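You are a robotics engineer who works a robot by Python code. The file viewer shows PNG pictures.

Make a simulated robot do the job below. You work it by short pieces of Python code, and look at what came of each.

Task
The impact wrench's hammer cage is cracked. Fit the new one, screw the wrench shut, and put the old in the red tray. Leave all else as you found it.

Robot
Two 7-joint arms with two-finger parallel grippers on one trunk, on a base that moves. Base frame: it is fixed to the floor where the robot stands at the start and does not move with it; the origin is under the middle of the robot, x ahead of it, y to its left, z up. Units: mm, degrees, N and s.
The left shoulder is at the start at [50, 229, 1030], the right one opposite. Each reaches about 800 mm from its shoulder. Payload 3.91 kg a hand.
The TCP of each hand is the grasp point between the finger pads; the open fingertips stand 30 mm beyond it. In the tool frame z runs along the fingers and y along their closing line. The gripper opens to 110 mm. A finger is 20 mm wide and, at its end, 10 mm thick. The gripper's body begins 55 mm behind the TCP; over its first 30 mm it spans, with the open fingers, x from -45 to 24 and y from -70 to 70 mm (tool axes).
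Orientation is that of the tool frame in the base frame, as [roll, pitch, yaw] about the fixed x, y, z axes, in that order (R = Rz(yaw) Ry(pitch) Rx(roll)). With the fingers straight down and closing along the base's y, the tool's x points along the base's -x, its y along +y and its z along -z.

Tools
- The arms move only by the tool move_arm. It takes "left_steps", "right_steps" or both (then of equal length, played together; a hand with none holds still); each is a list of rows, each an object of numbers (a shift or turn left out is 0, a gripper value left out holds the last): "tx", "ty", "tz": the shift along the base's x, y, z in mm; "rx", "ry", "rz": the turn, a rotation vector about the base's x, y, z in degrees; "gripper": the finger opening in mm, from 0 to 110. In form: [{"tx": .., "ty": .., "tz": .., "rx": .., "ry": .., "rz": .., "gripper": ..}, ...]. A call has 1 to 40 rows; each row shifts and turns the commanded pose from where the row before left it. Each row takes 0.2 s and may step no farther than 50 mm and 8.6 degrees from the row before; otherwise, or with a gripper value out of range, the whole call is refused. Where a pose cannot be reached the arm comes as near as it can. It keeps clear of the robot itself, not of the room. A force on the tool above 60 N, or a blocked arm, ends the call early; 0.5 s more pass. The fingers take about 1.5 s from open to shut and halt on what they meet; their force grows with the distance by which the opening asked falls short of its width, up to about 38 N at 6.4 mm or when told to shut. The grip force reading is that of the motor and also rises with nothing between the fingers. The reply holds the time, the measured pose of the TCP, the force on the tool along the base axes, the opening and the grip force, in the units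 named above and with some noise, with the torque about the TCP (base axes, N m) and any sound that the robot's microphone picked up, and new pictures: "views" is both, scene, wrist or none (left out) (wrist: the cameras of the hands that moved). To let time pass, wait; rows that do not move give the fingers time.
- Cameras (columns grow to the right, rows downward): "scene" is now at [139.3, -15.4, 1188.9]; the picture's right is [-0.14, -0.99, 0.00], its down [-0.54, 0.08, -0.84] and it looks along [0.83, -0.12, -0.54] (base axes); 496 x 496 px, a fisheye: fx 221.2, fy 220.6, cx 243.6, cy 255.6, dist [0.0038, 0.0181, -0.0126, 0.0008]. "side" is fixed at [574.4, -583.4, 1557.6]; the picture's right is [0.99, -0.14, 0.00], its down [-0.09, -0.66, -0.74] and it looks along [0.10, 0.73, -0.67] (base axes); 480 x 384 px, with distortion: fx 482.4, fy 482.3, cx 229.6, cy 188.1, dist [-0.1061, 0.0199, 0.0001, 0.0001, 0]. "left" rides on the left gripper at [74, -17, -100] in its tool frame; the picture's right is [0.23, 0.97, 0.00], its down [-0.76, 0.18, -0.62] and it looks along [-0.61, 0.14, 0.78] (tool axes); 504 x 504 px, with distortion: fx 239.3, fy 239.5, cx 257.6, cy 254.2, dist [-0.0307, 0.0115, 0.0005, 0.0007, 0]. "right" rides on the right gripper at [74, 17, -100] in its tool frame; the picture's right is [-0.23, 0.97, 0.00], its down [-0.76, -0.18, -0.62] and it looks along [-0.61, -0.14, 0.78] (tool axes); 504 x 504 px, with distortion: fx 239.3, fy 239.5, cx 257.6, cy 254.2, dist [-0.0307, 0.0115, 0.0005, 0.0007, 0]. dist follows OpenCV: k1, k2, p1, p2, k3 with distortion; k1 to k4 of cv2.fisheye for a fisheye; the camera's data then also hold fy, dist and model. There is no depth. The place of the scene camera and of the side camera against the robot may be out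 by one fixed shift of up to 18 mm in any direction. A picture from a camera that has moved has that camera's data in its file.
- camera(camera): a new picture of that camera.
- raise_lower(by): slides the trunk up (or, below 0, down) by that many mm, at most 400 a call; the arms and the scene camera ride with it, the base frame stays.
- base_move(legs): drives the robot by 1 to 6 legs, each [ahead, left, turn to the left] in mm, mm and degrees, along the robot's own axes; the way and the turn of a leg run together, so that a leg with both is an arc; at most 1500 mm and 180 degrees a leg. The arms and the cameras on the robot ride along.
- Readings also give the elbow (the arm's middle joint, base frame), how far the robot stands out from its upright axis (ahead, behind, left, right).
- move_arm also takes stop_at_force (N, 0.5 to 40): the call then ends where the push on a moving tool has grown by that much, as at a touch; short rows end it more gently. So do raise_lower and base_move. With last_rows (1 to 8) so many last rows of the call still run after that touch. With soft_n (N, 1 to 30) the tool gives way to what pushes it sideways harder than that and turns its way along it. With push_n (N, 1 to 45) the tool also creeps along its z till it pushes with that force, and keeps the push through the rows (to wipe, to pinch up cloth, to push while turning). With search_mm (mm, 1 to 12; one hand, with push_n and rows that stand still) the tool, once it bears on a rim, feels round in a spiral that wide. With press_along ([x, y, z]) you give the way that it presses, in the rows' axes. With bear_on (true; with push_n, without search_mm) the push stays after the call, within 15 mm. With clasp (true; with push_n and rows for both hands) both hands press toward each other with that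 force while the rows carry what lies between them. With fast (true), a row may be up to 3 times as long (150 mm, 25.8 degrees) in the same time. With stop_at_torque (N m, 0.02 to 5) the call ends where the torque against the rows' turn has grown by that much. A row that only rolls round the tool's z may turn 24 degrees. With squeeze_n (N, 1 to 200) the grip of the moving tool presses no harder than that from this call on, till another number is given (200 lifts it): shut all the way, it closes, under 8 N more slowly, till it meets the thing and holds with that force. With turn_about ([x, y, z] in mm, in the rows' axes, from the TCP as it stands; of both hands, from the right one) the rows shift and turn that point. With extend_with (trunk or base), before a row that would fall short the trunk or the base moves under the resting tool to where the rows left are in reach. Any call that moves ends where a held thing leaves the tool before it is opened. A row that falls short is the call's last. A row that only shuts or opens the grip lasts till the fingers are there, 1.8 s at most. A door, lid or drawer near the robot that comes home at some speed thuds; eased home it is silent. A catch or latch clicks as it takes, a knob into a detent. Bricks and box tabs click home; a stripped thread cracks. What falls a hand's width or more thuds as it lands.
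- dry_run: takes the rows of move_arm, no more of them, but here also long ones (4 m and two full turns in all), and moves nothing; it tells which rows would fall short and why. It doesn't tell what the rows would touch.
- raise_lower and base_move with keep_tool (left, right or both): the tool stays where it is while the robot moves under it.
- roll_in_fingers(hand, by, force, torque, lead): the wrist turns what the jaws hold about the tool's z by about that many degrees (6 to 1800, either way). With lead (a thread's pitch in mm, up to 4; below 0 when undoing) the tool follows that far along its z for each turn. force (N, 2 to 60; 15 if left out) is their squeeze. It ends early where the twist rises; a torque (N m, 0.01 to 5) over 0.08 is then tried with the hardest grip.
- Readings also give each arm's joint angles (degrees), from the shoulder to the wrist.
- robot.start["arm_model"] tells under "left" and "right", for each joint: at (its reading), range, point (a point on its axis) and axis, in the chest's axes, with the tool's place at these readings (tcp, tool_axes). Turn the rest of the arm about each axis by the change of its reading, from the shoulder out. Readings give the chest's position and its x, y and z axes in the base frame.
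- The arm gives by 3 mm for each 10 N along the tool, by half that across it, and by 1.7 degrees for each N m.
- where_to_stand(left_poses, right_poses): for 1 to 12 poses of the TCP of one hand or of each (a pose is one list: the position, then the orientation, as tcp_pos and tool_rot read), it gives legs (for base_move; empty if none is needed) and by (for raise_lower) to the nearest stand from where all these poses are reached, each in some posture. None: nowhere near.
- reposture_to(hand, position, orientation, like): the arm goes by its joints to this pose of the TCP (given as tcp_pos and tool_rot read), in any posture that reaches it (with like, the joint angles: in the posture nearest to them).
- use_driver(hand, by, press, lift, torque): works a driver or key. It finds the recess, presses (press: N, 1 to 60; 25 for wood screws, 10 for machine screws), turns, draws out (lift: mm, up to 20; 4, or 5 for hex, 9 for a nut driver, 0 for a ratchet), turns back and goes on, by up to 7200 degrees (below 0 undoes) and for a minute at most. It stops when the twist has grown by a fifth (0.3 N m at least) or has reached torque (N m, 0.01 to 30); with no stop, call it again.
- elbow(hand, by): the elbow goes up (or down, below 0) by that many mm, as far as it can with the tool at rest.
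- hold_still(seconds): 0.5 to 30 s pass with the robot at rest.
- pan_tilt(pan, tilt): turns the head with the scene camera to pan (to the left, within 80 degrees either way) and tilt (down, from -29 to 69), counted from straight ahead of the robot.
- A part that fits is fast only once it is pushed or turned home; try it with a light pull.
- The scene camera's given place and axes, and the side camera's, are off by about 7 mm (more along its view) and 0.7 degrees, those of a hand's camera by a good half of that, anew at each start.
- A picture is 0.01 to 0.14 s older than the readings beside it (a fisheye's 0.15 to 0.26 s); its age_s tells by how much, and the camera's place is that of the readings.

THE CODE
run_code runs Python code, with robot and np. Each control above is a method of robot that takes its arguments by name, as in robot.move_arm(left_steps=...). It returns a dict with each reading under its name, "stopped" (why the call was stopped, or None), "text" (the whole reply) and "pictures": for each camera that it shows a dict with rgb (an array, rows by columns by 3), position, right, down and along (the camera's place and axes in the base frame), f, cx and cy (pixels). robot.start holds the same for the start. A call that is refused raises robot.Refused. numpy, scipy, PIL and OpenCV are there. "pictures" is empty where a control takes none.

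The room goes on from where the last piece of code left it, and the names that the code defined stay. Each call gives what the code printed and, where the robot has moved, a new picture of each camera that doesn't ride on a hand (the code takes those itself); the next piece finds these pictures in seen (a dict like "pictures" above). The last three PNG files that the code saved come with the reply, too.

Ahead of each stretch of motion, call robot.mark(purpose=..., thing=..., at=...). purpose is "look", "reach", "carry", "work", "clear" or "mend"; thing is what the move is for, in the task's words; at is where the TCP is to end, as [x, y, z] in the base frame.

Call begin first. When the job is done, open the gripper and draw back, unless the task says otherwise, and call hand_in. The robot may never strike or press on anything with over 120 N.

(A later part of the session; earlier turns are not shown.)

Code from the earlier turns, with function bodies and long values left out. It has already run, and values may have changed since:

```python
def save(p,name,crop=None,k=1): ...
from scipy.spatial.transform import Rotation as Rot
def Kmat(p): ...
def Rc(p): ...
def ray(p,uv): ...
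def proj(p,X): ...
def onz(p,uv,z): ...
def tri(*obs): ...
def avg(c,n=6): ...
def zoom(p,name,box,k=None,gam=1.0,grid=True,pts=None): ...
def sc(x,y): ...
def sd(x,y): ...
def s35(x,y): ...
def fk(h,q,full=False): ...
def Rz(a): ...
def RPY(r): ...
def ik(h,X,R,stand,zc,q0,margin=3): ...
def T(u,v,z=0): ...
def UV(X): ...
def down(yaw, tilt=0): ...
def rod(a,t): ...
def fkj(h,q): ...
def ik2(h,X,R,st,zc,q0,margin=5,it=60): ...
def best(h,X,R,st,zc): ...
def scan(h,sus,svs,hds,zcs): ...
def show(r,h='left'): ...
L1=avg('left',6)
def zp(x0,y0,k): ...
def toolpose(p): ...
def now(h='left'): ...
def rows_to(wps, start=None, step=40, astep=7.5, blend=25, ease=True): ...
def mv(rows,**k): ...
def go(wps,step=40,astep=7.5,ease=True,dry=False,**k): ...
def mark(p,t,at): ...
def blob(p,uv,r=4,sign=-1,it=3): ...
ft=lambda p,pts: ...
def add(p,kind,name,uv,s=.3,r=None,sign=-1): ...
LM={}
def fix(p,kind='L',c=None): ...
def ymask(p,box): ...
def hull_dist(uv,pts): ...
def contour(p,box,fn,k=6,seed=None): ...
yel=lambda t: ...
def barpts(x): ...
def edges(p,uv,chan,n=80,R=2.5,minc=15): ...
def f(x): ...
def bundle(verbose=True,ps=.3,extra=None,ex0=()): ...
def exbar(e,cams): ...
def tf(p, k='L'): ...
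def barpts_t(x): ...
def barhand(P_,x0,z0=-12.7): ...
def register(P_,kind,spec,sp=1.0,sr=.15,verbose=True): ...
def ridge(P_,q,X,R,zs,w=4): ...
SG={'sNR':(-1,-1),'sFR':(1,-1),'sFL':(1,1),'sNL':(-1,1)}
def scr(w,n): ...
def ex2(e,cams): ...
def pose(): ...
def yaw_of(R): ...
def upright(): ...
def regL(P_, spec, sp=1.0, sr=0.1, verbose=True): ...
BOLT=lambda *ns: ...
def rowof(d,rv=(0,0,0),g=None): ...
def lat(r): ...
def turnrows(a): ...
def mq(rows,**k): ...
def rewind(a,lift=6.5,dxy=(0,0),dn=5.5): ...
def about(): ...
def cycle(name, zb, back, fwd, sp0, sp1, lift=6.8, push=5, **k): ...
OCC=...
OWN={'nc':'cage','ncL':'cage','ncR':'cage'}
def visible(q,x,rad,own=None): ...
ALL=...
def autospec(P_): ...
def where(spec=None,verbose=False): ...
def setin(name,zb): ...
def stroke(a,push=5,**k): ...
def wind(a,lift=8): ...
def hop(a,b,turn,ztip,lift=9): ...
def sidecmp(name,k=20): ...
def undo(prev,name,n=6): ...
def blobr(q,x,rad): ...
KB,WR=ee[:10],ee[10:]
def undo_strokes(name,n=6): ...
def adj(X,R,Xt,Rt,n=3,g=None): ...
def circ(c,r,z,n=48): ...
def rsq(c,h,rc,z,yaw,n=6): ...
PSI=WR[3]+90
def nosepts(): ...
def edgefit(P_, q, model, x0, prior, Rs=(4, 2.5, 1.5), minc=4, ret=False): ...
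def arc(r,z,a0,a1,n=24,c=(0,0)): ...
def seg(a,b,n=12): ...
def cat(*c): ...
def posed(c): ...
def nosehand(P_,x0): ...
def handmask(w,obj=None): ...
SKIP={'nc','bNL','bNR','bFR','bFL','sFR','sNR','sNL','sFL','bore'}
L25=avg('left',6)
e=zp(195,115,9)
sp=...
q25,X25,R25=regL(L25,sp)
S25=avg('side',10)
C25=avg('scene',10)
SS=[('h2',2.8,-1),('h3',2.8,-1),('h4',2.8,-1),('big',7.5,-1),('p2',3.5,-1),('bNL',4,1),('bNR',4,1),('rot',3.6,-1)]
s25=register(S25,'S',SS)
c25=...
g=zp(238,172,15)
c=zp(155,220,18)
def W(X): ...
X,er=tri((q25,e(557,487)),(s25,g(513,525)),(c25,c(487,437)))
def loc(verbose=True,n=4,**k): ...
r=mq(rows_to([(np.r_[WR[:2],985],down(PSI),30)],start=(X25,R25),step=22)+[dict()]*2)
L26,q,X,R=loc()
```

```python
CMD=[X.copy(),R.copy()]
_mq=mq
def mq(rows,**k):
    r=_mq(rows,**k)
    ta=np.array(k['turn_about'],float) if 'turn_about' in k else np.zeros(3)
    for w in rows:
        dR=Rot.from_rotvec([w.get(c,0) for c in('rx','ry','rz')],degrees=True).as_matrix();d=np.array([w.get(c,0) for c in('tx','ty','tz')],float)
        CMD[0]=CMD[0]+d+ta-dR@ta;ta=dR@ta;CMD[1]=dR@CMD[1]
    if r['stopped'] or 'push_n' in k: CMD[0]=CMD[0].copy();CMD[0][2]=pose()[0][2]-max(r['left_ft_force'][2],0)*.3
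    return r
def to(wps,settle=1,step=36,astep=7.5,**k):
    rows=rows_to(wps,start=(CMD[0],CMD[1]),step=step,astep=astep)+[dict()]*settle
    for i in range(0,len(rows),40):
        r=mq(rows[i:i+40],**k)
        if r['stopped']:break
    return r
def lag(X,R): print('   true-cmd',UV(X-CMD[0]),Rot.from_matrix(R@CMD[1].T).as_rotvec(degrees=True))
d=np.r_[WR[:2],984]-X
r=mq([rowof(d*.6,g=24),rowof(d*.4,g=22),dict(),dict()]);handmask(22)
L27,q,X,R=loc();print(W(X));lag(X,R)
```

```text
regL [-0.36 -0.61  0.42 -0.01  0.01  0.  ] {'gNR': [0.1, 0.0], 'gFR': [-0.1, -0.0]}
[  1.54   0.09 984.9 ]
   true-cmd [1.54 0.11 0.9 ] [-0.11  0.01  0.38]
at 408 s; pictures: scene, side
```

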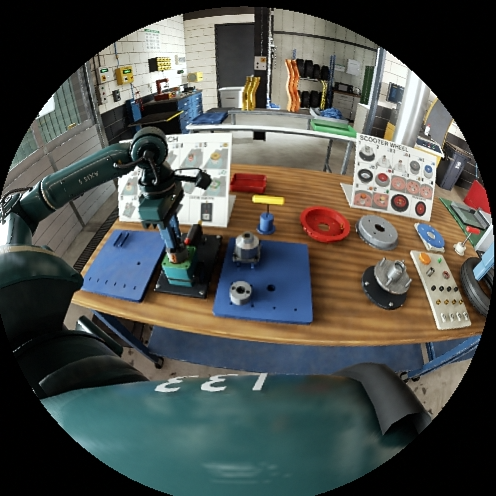

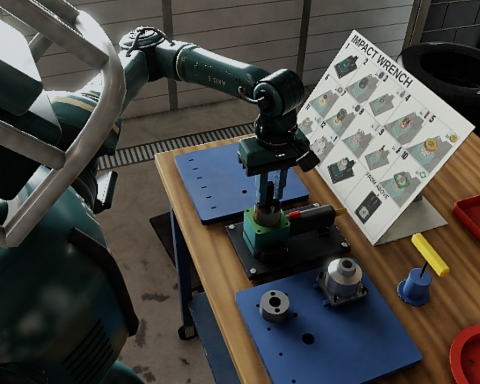

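```python
CMD[:]=[X.copy(),R.copy()]
d=np.r_[WR[:2],X[2]]-X
r=mq([rowof(d*.9),dict(),dict(gripper=0)],squeeze_n=25);show(r);handmask(16)
L28,q,X,R=loc();print(W(X));lag(X,R);ANVPOSE=(X.copy(),R.copy())
mark('carry','anvil',np.r_[LM['big'][:2],885])
r=mq([dict(tz=2)]*2+[dict(tz=5)]*5,stop_at_force=6);show(r)
L29,q,X,R=loc();print(W(X));lag(X,R)
S_=avg('side',8);C_=avg('scene',8)
zoom(L29,'l2.png',(185,115,325,275),k=7,gam=.7);zoom(S_,'sd.png',(238,165,298,240),k=14,gam=.6);zoom(C_,'sc.png',(155,215,200,275),k=16,gam=.7)
```

```text
stop: None | t 409.0 | pos [736.8, 38.8, 983.8] uv [ 729.7 -108.9  983.8] rot [179.8, 0.0, -77.1] F [0.2, -0.1, -0.4] Tq [0.02, -0.02, 0.01] w 16.1 gf 22.2 q [78.1, 78.3, -72.5, 123.6, -88.7, 96.2, -26.7]
  > left joints allow a turn about the tool's z of: [140.0, -190.0]
regL [ 0.25 -0.38  0.05 -0.   -0.01  0.02] {'gNR': [0.0, -0.1], 'gFR': [-0.0, 0.1]}
[  0.43  -0.28 984.44]
   true-cmd [ 0.28 -0.28 -0.46] [ 0.02 -0.01 -0.06]
stop: None | t 410.8 | pos [738.6, 37.8, 1011.8] uv [ 731.3 -110.2 1011.8] rot [179.8, 0.0, -77.1] F [-0.1, 0.0, -1.7] Tq [-0.03, 0.0, -0.05] w 16.1 gf 22.1 q [81.1, 77.3, -69.7, 122.7, -85.3, 100.8, -26.2]
  > left joints allow a turn about the tool's z of: [140.0, -190.0]
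regL [-0.34 -0.26  0.37 -0.01  0.01 -0.  ] {'gNR': [0.1, 0.0], 'gFR': [-0.1, -0.0]}
[   1.37   -1.27 1013.27]
   true-cmd [ 1.24 -1.26 -0.63] [-0.07  0.02 -0.04]
at 411 s; pictures: scene, side, l2.png, sd.png, sc.png
```

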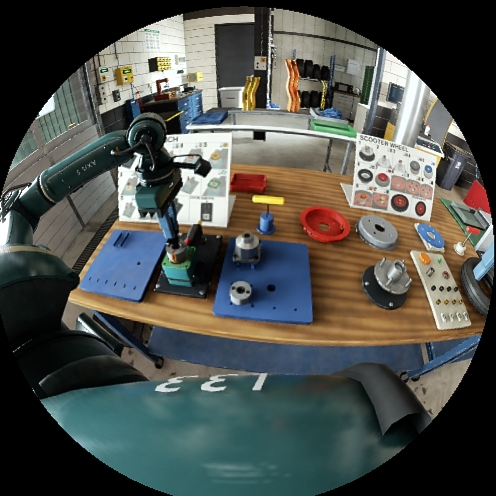

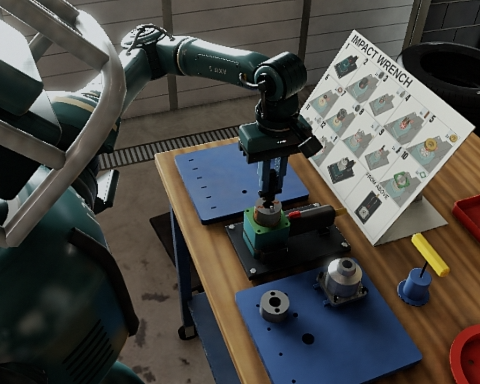

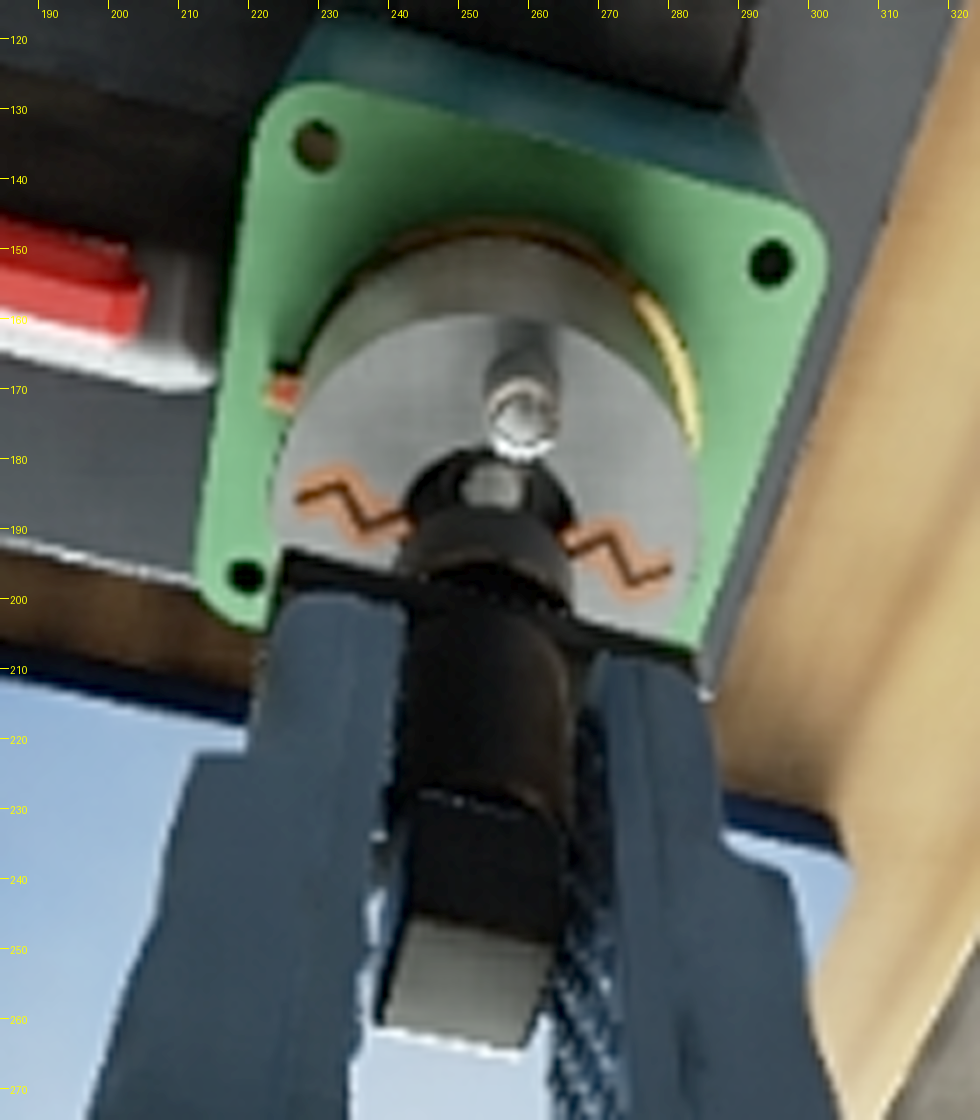

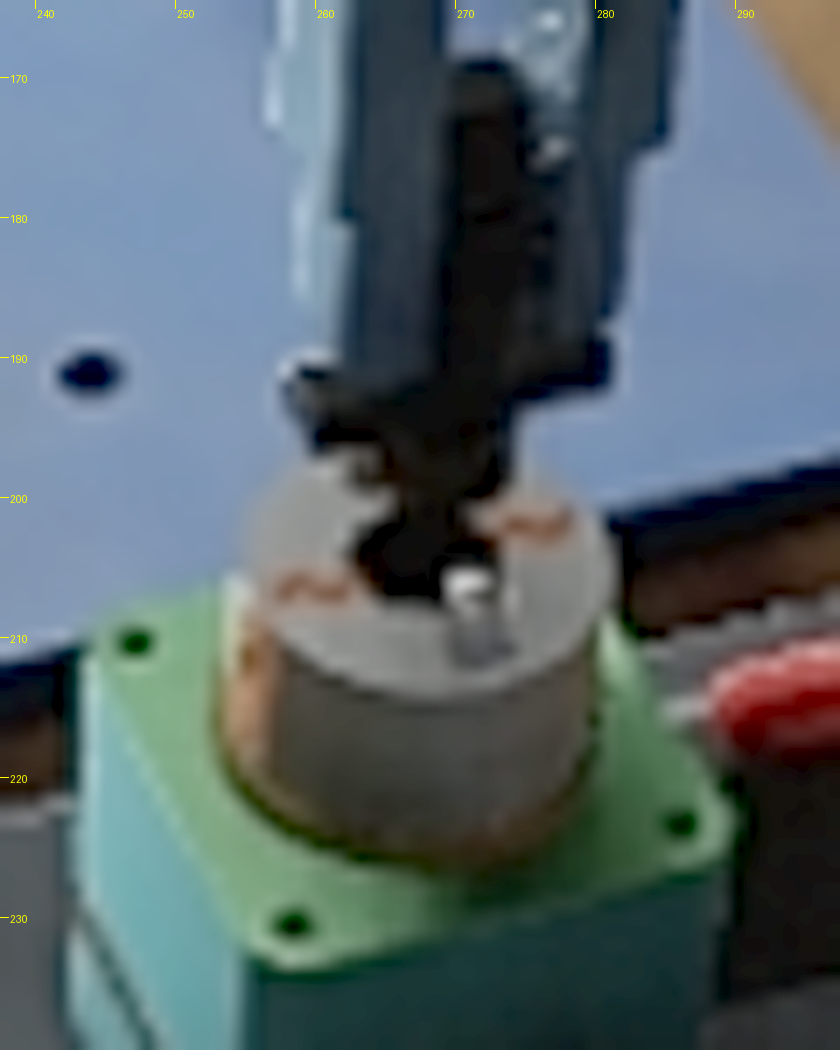

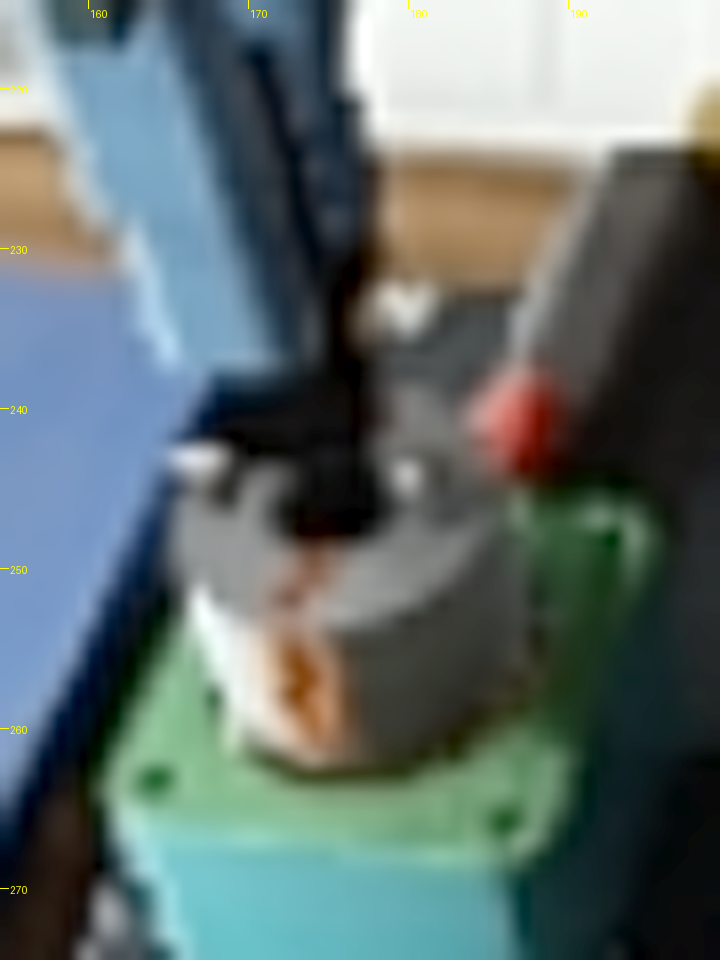

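```python
OCC.pop('lugs');OCC.pop('anvil');OCC['pinR']=('cyl',WR[:2]+(Rz(WR[3])@[0,-17.2,0])[:2],3.7,937,948);OCC['pinL']=('cyl',WR[:2]+(Rz(WR[3])@[0,17.2,0])[:2],3.7,937,948)
ANVOFF=np.array([-.3,0,0])
Rw=down(PSI);tgt=np.r_[LM['big'][:2],904]-Rw@ANVOFF
r=to([(np.r_[WR[:2],1028],None,None),(T(722,-200,1022),None,None),(np.r_[tgt[:2],945],Rw,None),(tgt,None,None)],settle=2);show(r)
ANVOBJ=np.r_[circ((0,0),10,61),circ((0,0),9,-8),[[x,y,z] for x in(-6,6) for y in(-22,22) for z in(39,48)]]
handmask(16,ANVOBJ)
L30,q,X,R=loc();print(UV(X-tgt));lag(X,R)
zoom(L30,'l.png',(0,0,504,330),k=2,pts=proj(q,np.array(list(LM.values()))))
zoom(L30,'l2.png',(205,145,305,245),k=9,gam=.6,pts=proj(q,circ(LM['big'],10,835.9)))
```

```text
stop: None | t 413.5 | pos [771.0, -180.9, 901.0] uv [ 719.5 -331.   901. ] rot [179.8, 0.0, -77.1] F [-0.2, -0.9, -2.1] Tq [0.01, -0.01, -0.02] w 16.1 gf 21.6 q [76.6, 36.3, -84.6, 110.3, -100.9, 91.3, 1.5]
  > left joints allow a turn about the tool's z of: [170.0, -180.0]
regL [-0.8  -0.03 -0.37  0.    0.    0.01] {'h3': [0.2, -0.1], 'h4': [-0.1, 0.1]}
[ 0.3   1.57 -1.62]
   true-cmd [ 0.3   1.57 -1.62] [-0.03  0.17  0.21]
at 414 s; pictures: scene, side, l.png, l2.png
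```

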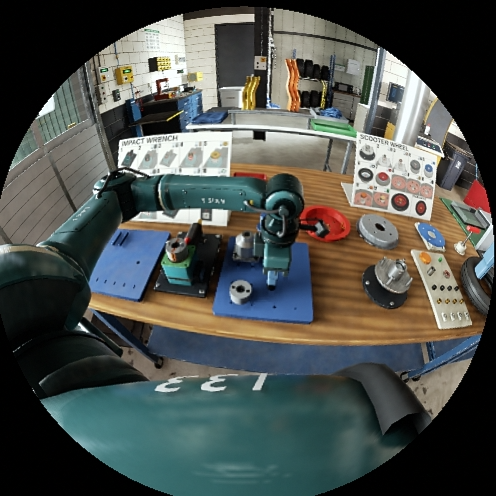

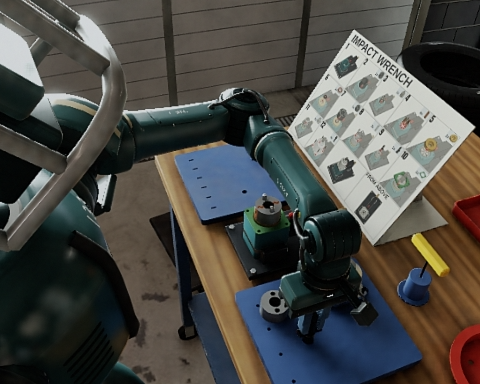

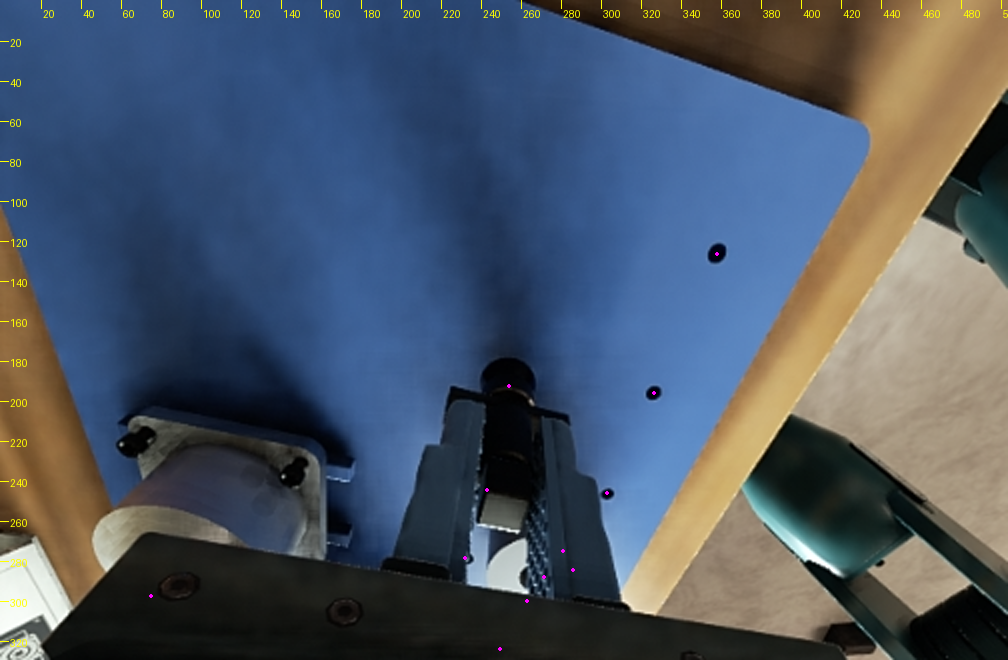

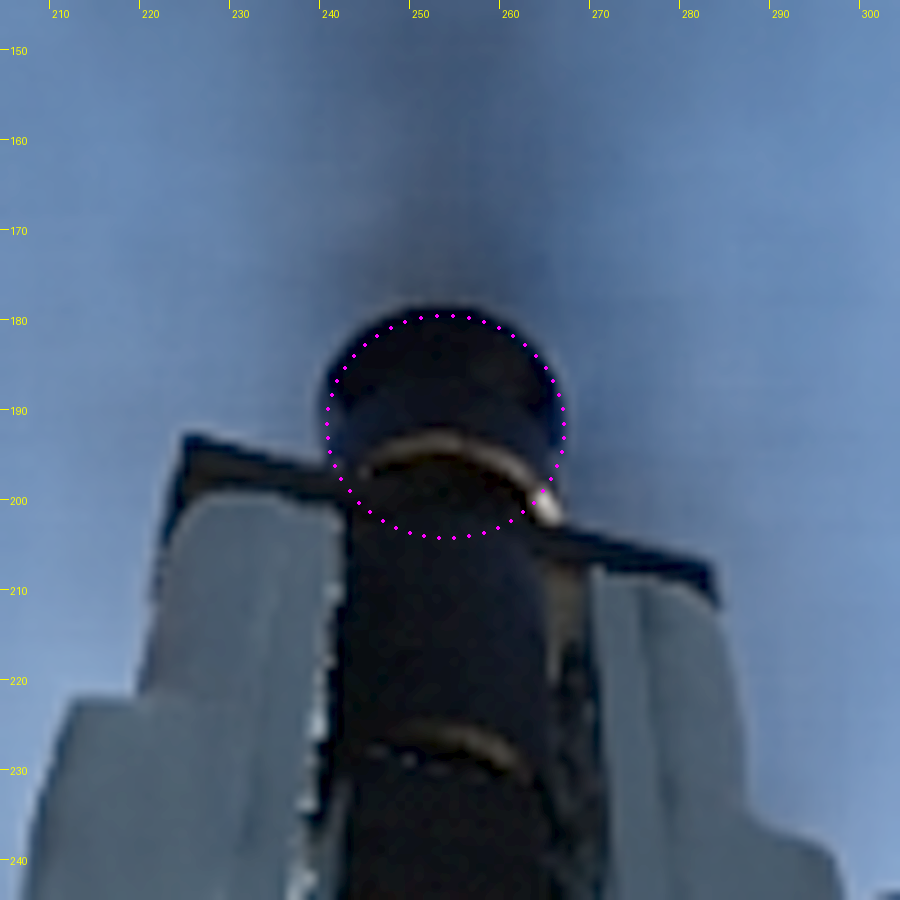

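```python
d=T(-.2,-1.1,0)
r=mq([dict(tx=d[0],ty=d[1],tz=-2),dict(tz=-3),dict(tz=-4),dict(tz=-4),dict(tz=-4),dict(tz=-3),dict(tz=-2),dict(tz=-1.5),dict(tz=-1.5)],stop_at_force=3.5);show(r)
L31,q,X,R=loc();print(UV(X-LM['big']));lag(X,R)
zoom(L31,'l2.png',(205,145,305,275),k=7,gam=.6)
```

```text
! stopped in row 5 (left hand): the force on the tool changed by as much as was asked; the commanded pose now lies on the row's line, as far along as the tool got ["stopped in row 5 (left hand): the force on the tool changed by as much as was asked; the commanded pose now lies on the row's line, as far along as the tool got"]
stop: stopped in row 5 (left hand): the force on the tool changed by as much as was asked; the commanded pose now lies on the row's line, as far along as the tool got | t 415.1 | pos [771.8, -184.1, 892.4] uv [ 719.6 -334.3  892.4] rot [179.8, 0.2, -77.2] F [-0.5, 1.6, -1.2] Tq [0.05, 0.04, 0.01] w 16.1 gf 22.1 q [75.7, 35.7, -85.2, 109.2, -101.9, 90.6, 1.3]
  > left joints allow a turn about the tool's z of: [170.0, -180.0]
  > stopped in row 5 (left hand): the force on the tool changed by as much as was asked; the commanded pose now lies on the row's line, as far along as the tool got
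regL [-1.53  0.05 -0.01  0.    0.01  0.01] {'h3': [0.2, -0.0], 'h4': [-0.1, 0.0]}
[ 1.17 -1.56 57.4 ]
   true-cmd [ 1.36 -0.17  0.07] [0.13 0.2  0.12]
at 415 s; pictures: scene, side, l2.png
```

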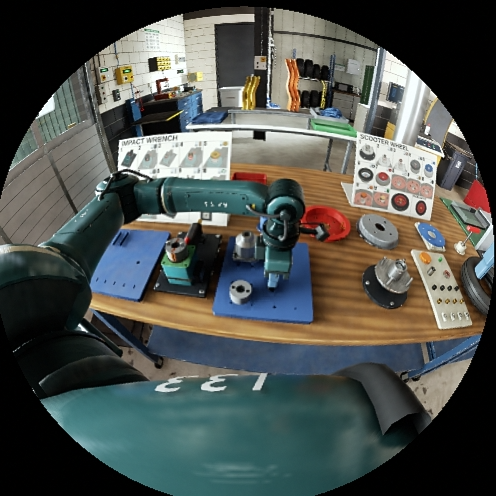

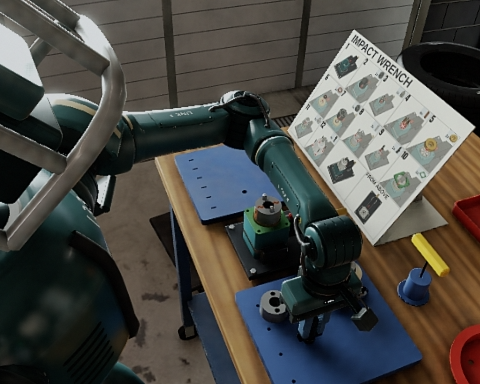

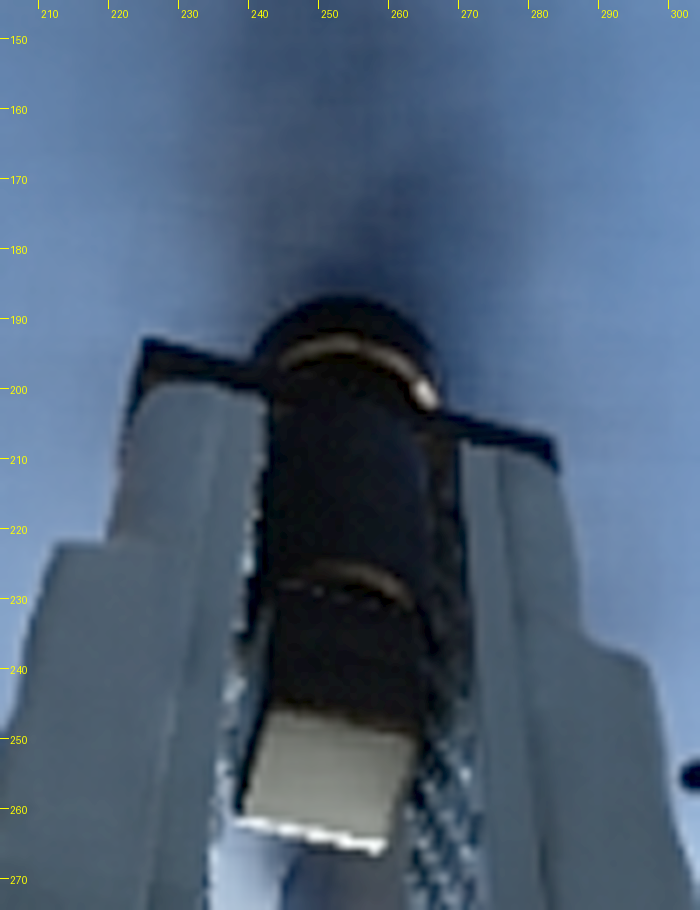

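```python
d=LM['big']-X-R@ANVOFF
r=mq([dict(tx=d[0],ty=d[1],tz=.6),dict(),dict(tz=-2),dict(tz=-3),dict(tz=-3),dict(tz=-2),dict(tz=-1.5),dict(tz=-1.5)],stop_at_force=3.5);show(r)
L31,q,X,R=loc();print(UV(X-LM['big']));lag(X,R)
```

```text
! stopped in row 7 (left hand): the force on the tool changed by as much as was asked; the commanded pose now lies on the row's line, as far along as the tool got ["stopped in row 7 (left hand): the force on the tool changed by as much as was asked; the commanded pose now lies on the row's line, as far along as the tool got"]
stop: stopped in row 7 (left hand): the force on the tool changed by as much as was asked; the commanded pose now lies on the row's line, as far along as the tool got | t 417.0 | pos [770.4, -182.4, 884.7] uv [ 718.6 -332.3  884.7] rot [-179.9, 0.1, -77.2] F [1.8, 0.6, -1.5] Tq [-0.01, -0.03, 0.03] w 16.1 gf 21.5 q [75.0, 35.9, -85.7, 109.6, -103.1, 89.8, 1.6]
  > left joints allow a turn about the tool's z of: [170.0, -180.0]
  > stopped in row 7 (left hand): the force on the tool changed by as much as was asked; the commanded pose now lies on the row's line, as far along as the tool got
regL [ 0.42 -0.04 -0.38  0.01 -0.    0.03] {'h3': [0.2, 0.0], 'h4': [-0.2, -0.1]}
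[-0.38 -0.65 49.97]
   true-cmd [ 0.97 -0.52  0.02] [ 0.12 -0.25  0.15]
at 417 s; pictures: scene, side
```

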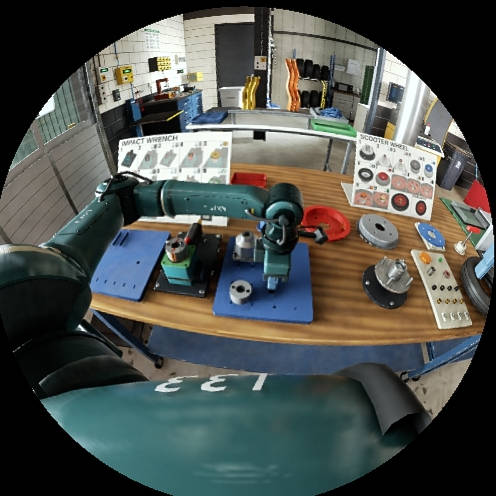

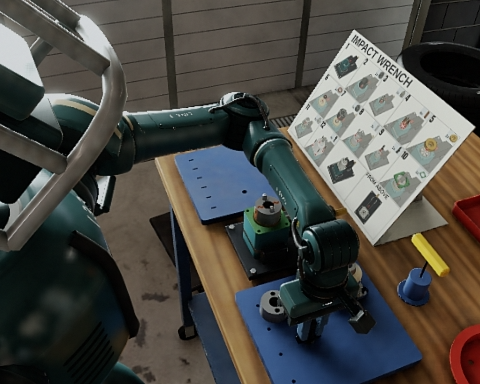

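```python
mark('clear','anvil',np.r_[LM['big'][:2],935])
r=mq([dict(tz=-.6),dict(gripper=28)]);show(r);handmask(28,ANVOBJ)
L32,q,X,R=loc();ANVREST=(X.copy(),R.copy());print(UV(X-LM['big']));lag(X,R)
zoom(L32,'l2.png',(205,145,305,275),k=7,gam=.6)
CMD[0]=CMD[0]+T(.6,-.3,0)
def WP(a,b,z): return np.r_[WR[:2],0]+Rz(WR[3])@np.array([a,b,z],float)
OCC['anvil']=('cyl',LM['big'][:2],9,835,895);OCC['lugs']=('box',LM['big'][:2],(21.5,5.5),838,847);SKIP.add('big')
PINR=WP(0,-17.2,947.7);PINL=WP(0,17.2,947.7)
tgt=np.r_[PINR[:2],984]
mark('reach','hammer pin',np.r_[PINR[:2],969])
r=to([(np.r_[CMD[0][:2],935],None,None),(T(725,-220,995),None,20),(np.r_[tgt[:2],1000],Rw,20),(tgt,None,20)],settle=2);show(r)
handmask(20)
L33,q33,X,R=loc();print(W(X));lag(X,R)
zoom(L33,'l.png',(185,135,325,275),k=7,gam=.7,pts=proj(q33,np.r_[circ(PINR,3.5,947.7,16),circ(PINL,3.5,947.7,16),circ(WR,24,937.5)]))
```

```text
stop: None | t 417.6 | pos [769.6, -181.6, 885.1] uv [ 717.9 -331.4  885.1] rot [-179.9, -0.1, -77.6] F [0.0, 0.7, -0.8] Tq [-0.03, -0.02, 0.02] w 28.3 gf 0.1 q [75.0, 36.1, -85.7, 109.7, -103.1, 89.8, 1.2]
  > left joints allow a turn about the tool's z of: [170.0, -180.0]
regL [-1.92 -0.47 -0.14 -0.    0.01  0.  ] {'h3': [0.1, -0.1], 'h4': [-0.0, 0.1]}
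[-0.6   0.43 50.31]
   true-cmd [0.76 0.56 0.95] [ 0.11 -0.24 -0.13]
stop: None | t 420.1 | pos [740.2, 23.3, 984.5] uv [ 730.  -124.7  984.5] rot [-179.8, -0.2, -77.5] F [0.4, 0.1, -0.7] Tq [0.01, 0.05, 0.0] w 20.3 gf 0.2 q [79.9, 75.5, -73.2, 123.9, -88.4, 97.0, -23.9]
  > left joints allow a turn about the tool's z of: [140.0, -190.0]
regL [ 0.33 -0.06  0.8  -0.   -0.    0.  ] {'p1': [0.0, 0.0], 'gNR': [0.1, 0.0], 'gFR': [-0.1, -0.0]}
[ -0.09 -16.6  985.24]
   true-cmd [-0.11  0.6   1.24] [-0.05 -0.35 -0.03]
at 420 s; pictures: scene, side, l2.png, l.png
```

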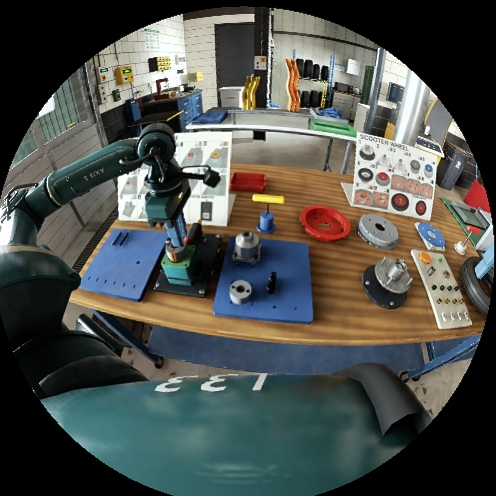

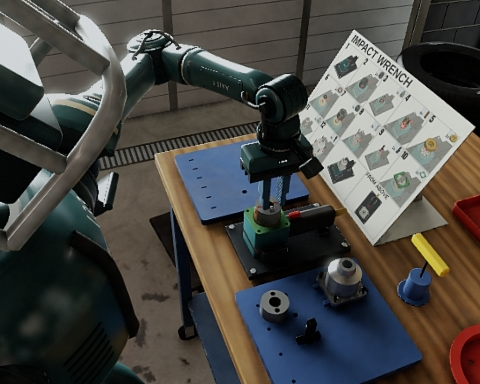

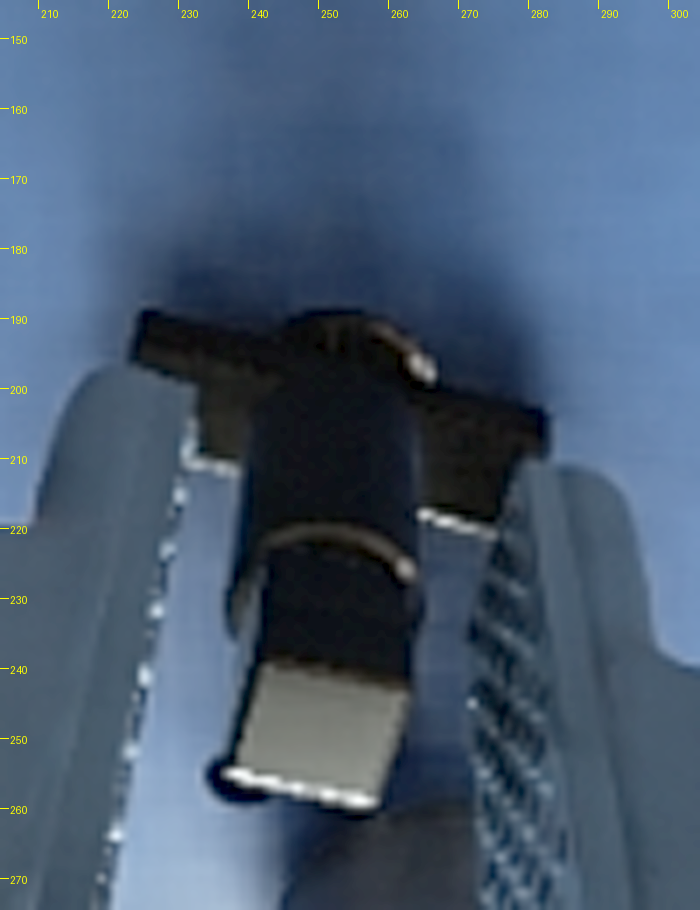

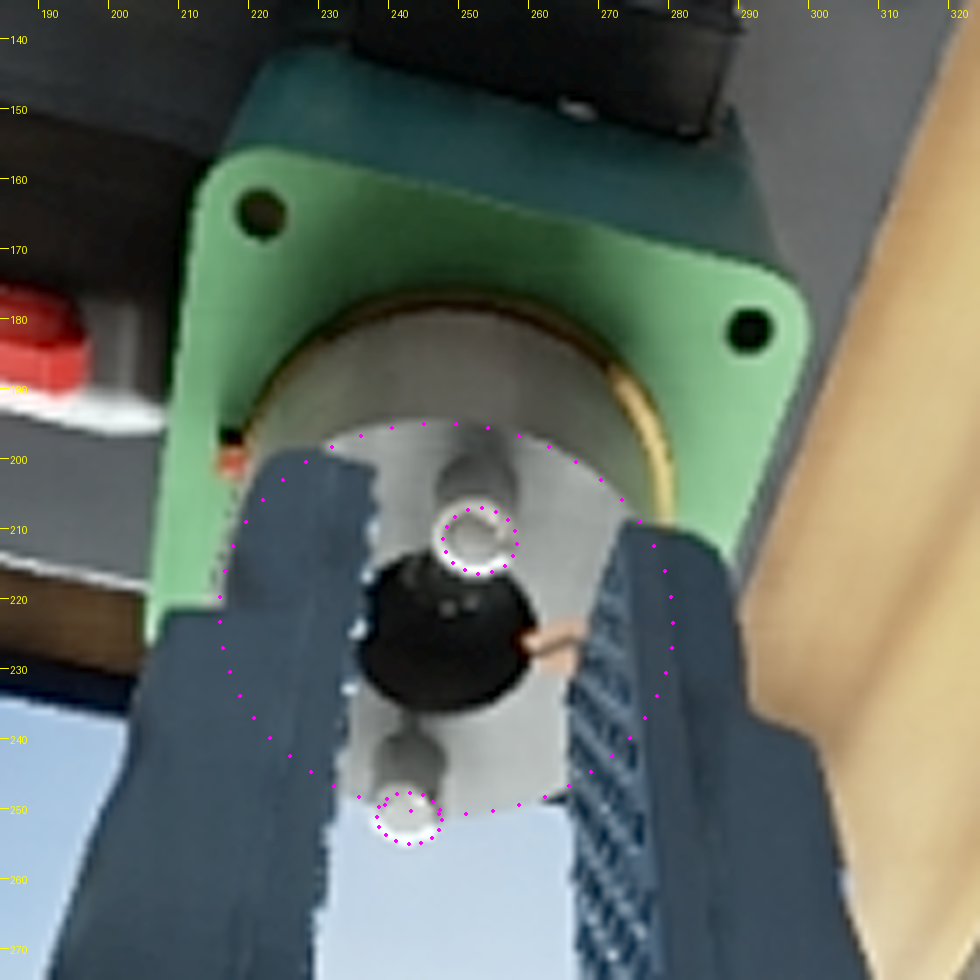

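```python
r=mq([dict(tz=-4,gripper=16),dict(tz=-5),dict(tz=-4),dict(tz=-2),dict()],stop_at_force=4);handmask(16)
L34,q,X,R=loc();print(W(X));lag(X,R)
d=np.r_[PINR[:2],969.3]-X;print(d)
if np.abs(d).max()>.7: r=mq([rowof(d),dict()])
r=mq([dict(gripper=0)],squeeze_n=20);show(r);handmask(8)
L35,q,X,R=loc();print(W(X));lag(X,R);PIN1POSE=(X.copy(),R.copy())
zoom(L35,'l.png',(205,165,305,265),k=9,gam=.7)
```

```text
regL [-0.07  0.08  0.25  0.02  0.01  0.  ] {'p1': [-0.0, 0.1], 'gNR': [0.2, -0.0], 'gFR': [-0.2, -0.0]}
[  0.14 -17.95 970.35]
   true-cmd [ 0.16 -0.75  1.36] [ 0.04 -0.39 -0.15]
[-0.3   0.7  -1.05]
stop: None | t 422.9 | pos [739.4, 23.7, 967.1] uv [ 729.3 -124.2  967.1] rot [-179.8, -0.2, -77.5] F [0.5, 0.3, -0.5] Tq [-0.02, 0.02, -0.03] w 6.6 gf 28.3 q [77.8, 75.7, -74.3, 124.1, -90.6, 94.7, -24.1]
  > left joints allow a turn about the tool's z of: [140.0, -190.0]
regL [-0.68 -0.4  -0.84  0.03  0.    0.01] {'p1': [-0.1, 0.1], 'gNR': [0.1, -0.1], 'gFR': [-0.0, 0.0]}
[ -0.08 -16.94 969.18]
   true-cmd [ 0.07 -0.5   1.23] [ 0.03 -0.32 -0.05]
at 423 s; pictures: scene, side, l.png
```

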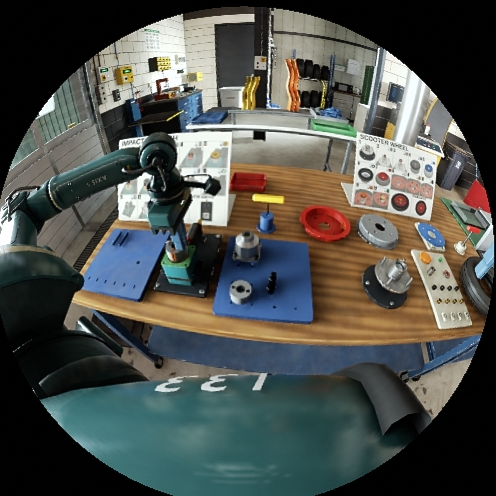

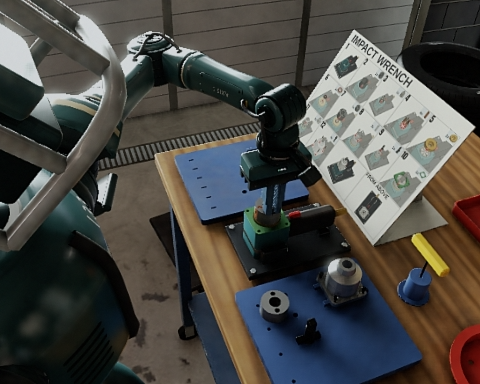

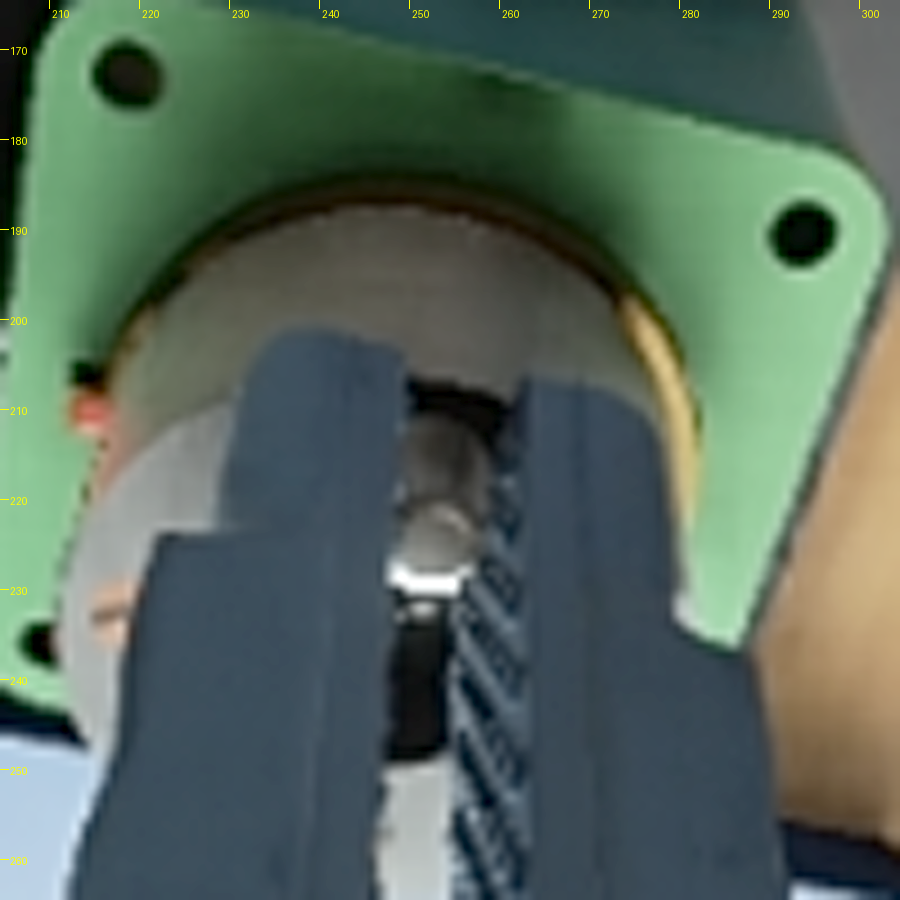

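```python
mark('carry','hammer pin',np.r_[LM['ncR'][:2],896])
r=mq([dict(tz=2)]*2+[dict(tz=5)]*8,stop_at_force=5);show(r)
L36,q36,X,R=loc();print(W(X));lag(X,R)
S_=avg('side',10);C_=avg('scene',8)
ax=np.array([X+R@[0,0,z] for z in range(20,71,10)])
zoom(L36,'l.png',(205,135,305,245),k=9,gam=.7,pts=proj(q36,ax+R@[4,0,0]))
zoom(S_,'sd.png',(245,175,295,230),k=17,gam=.7,pts=proj(fix(S_,'S'),ax));zoom(C_,'sc.png',(160,220,200,265),k=18,gam=.7)
```

```text
stop: None | t 425.4 | pos [741.4, 24.2, 1011.6] uv [ 731.3 -124.1 1011.6] rot [-179.8, -0.2, -77.5] F [-0.6, 0.6, -0.4] Tq [0.0, 0.02, -0.01] w 6.6 gf 27.5 q [82.2, 74.8, -70.2, 122.9, -85.2, 101.2, -23.8]
  > left joints allow a turn about the tool's z of: [140.0, -190.0]
regL [ 0.13 -0.24 -0.08  0.01  0.   -0.01] {'p1': [-0.1, 0.0], 'ncL': [0.1, 0.0], 'gNR': [0.1, -0.0], 'gFR': [-0.1, -0.1]}
[   0.81  -15.68 1012.39]
   true-cmd [0.94 0.78 0.45] [-0.02 -0.35 -0.11]
at 425 s; pictures: scene, side, l.png, sd.png, sc.png
```

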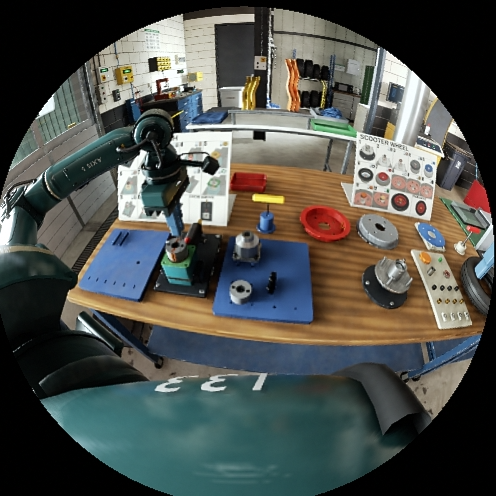

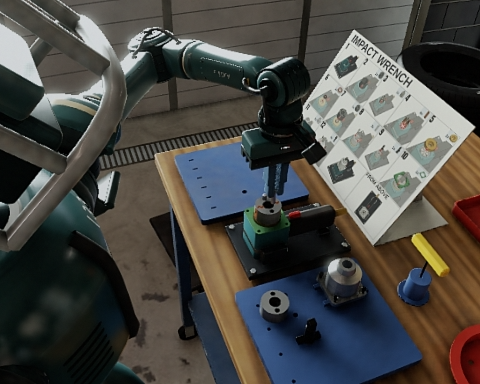

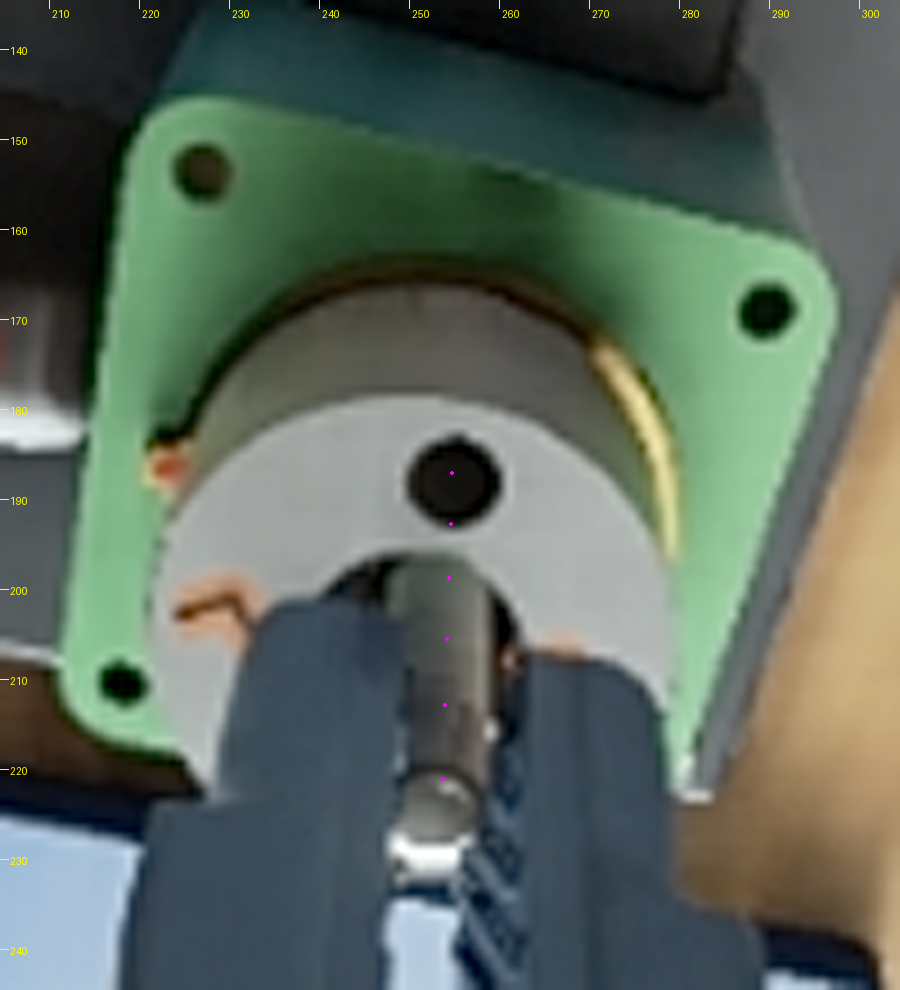

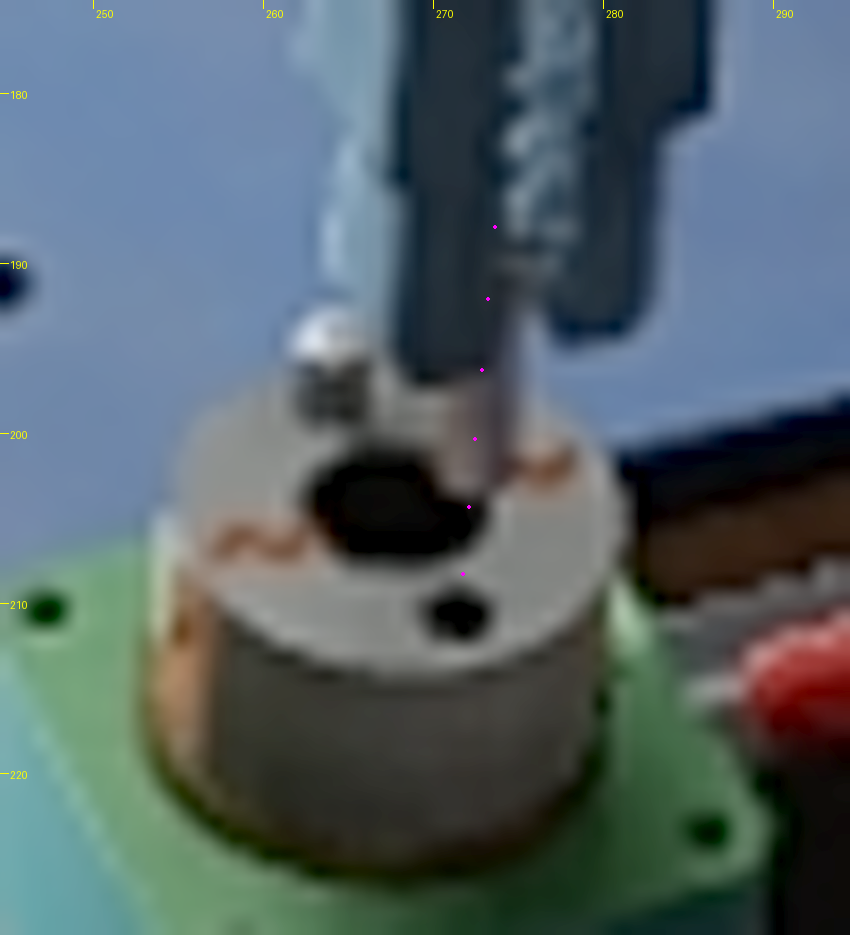

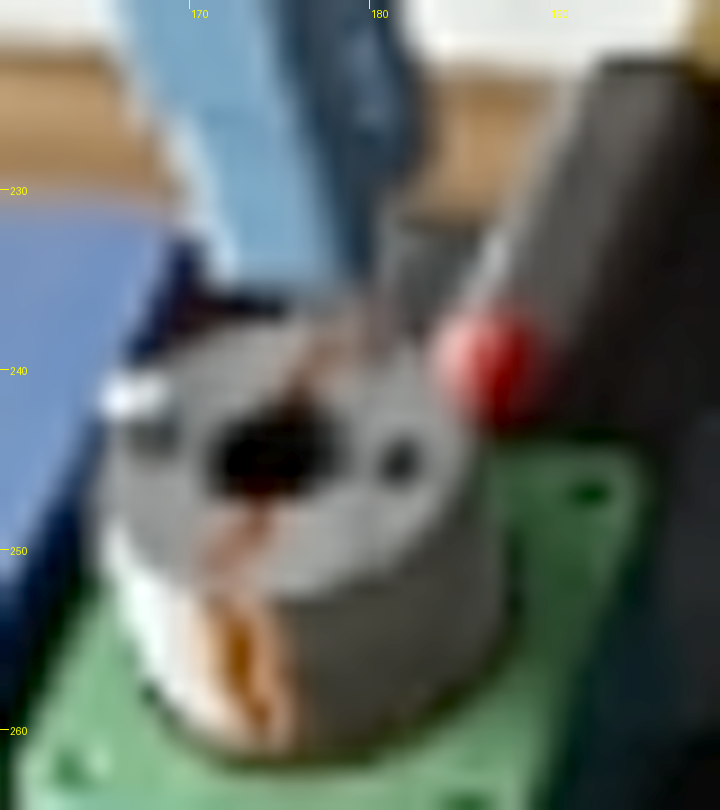

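```python
OCC.pop('pinR');PINOFF=np.array([.4,.1,55.5])
PINOBJ=np.r_[circ((.4,0),4.5,56),circ((.4,0),4.5,21)];handmask(7,PINOBJ)
CMD[1]=Rot.from_rotvec([0,-.3,0],degrees=True).as_matrix()@CMD[1];CMD[0]=CMD[0]+[0.2,0,1.0]
tgt=LM['ncL']+[0,0,5]-Rw@PINOFF
mark('carry','hammer pin',tgt-[0,0,28])
r=to([(T(705,-185,1010),None,None),(np.r_[tgt[:2],955],Rw,None),(tgt,None,None)],settle=3,step=32);show(r)
L37,q,X,R=loc();print(UV(X+R@PINOFF-LM['ncL']));lag(X,R)
zoom(L37,'l.png',(0,0,504,330),k=2,pts=proj(q,np.array(list(LM.values()))))
zoom(L37,'l2.png',(205,135,305,245),k=9,gam=.7,pts=proj(q,np.r_[circ(LM['ncL'],4.2,863.85,16),circ(LM['ncR'],4.2,863.85,16)]))
```

```text
stop: None | t 427.4 | pos [722.0, -102.4, 922.1] uv [ 687.1 -244.3  922.1] rot [179.9, 0.0, -77.5] F [-1.2, -0.9, -0.1] Tq [-0.01, -0.03, 0.04] w 6.6 gf 28.6 q [75.5, 53.9, -81.3, 126.5, -98.5, 92.5, -0.3]
  > left joints allow a turn about the tool's z of: [170.0, -170.0]
regL [-1.09 -0.47  0.14  0.   -0.    0.05] {'h2': [-0.2, -0.4], 'h3': [-0.0, -0.1], 'p1': [-0.2, 0.1], 'p2': [2.0, 1.9], 'ncR': [0.1, 0.0]}
[0.25 1.57 3.59]
   true-cmd [ 0.34  1.61 -1.41] [-0.05  0.08 -0.05]
at 427 s; pictures: scene, side, l.png, l2.png
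```

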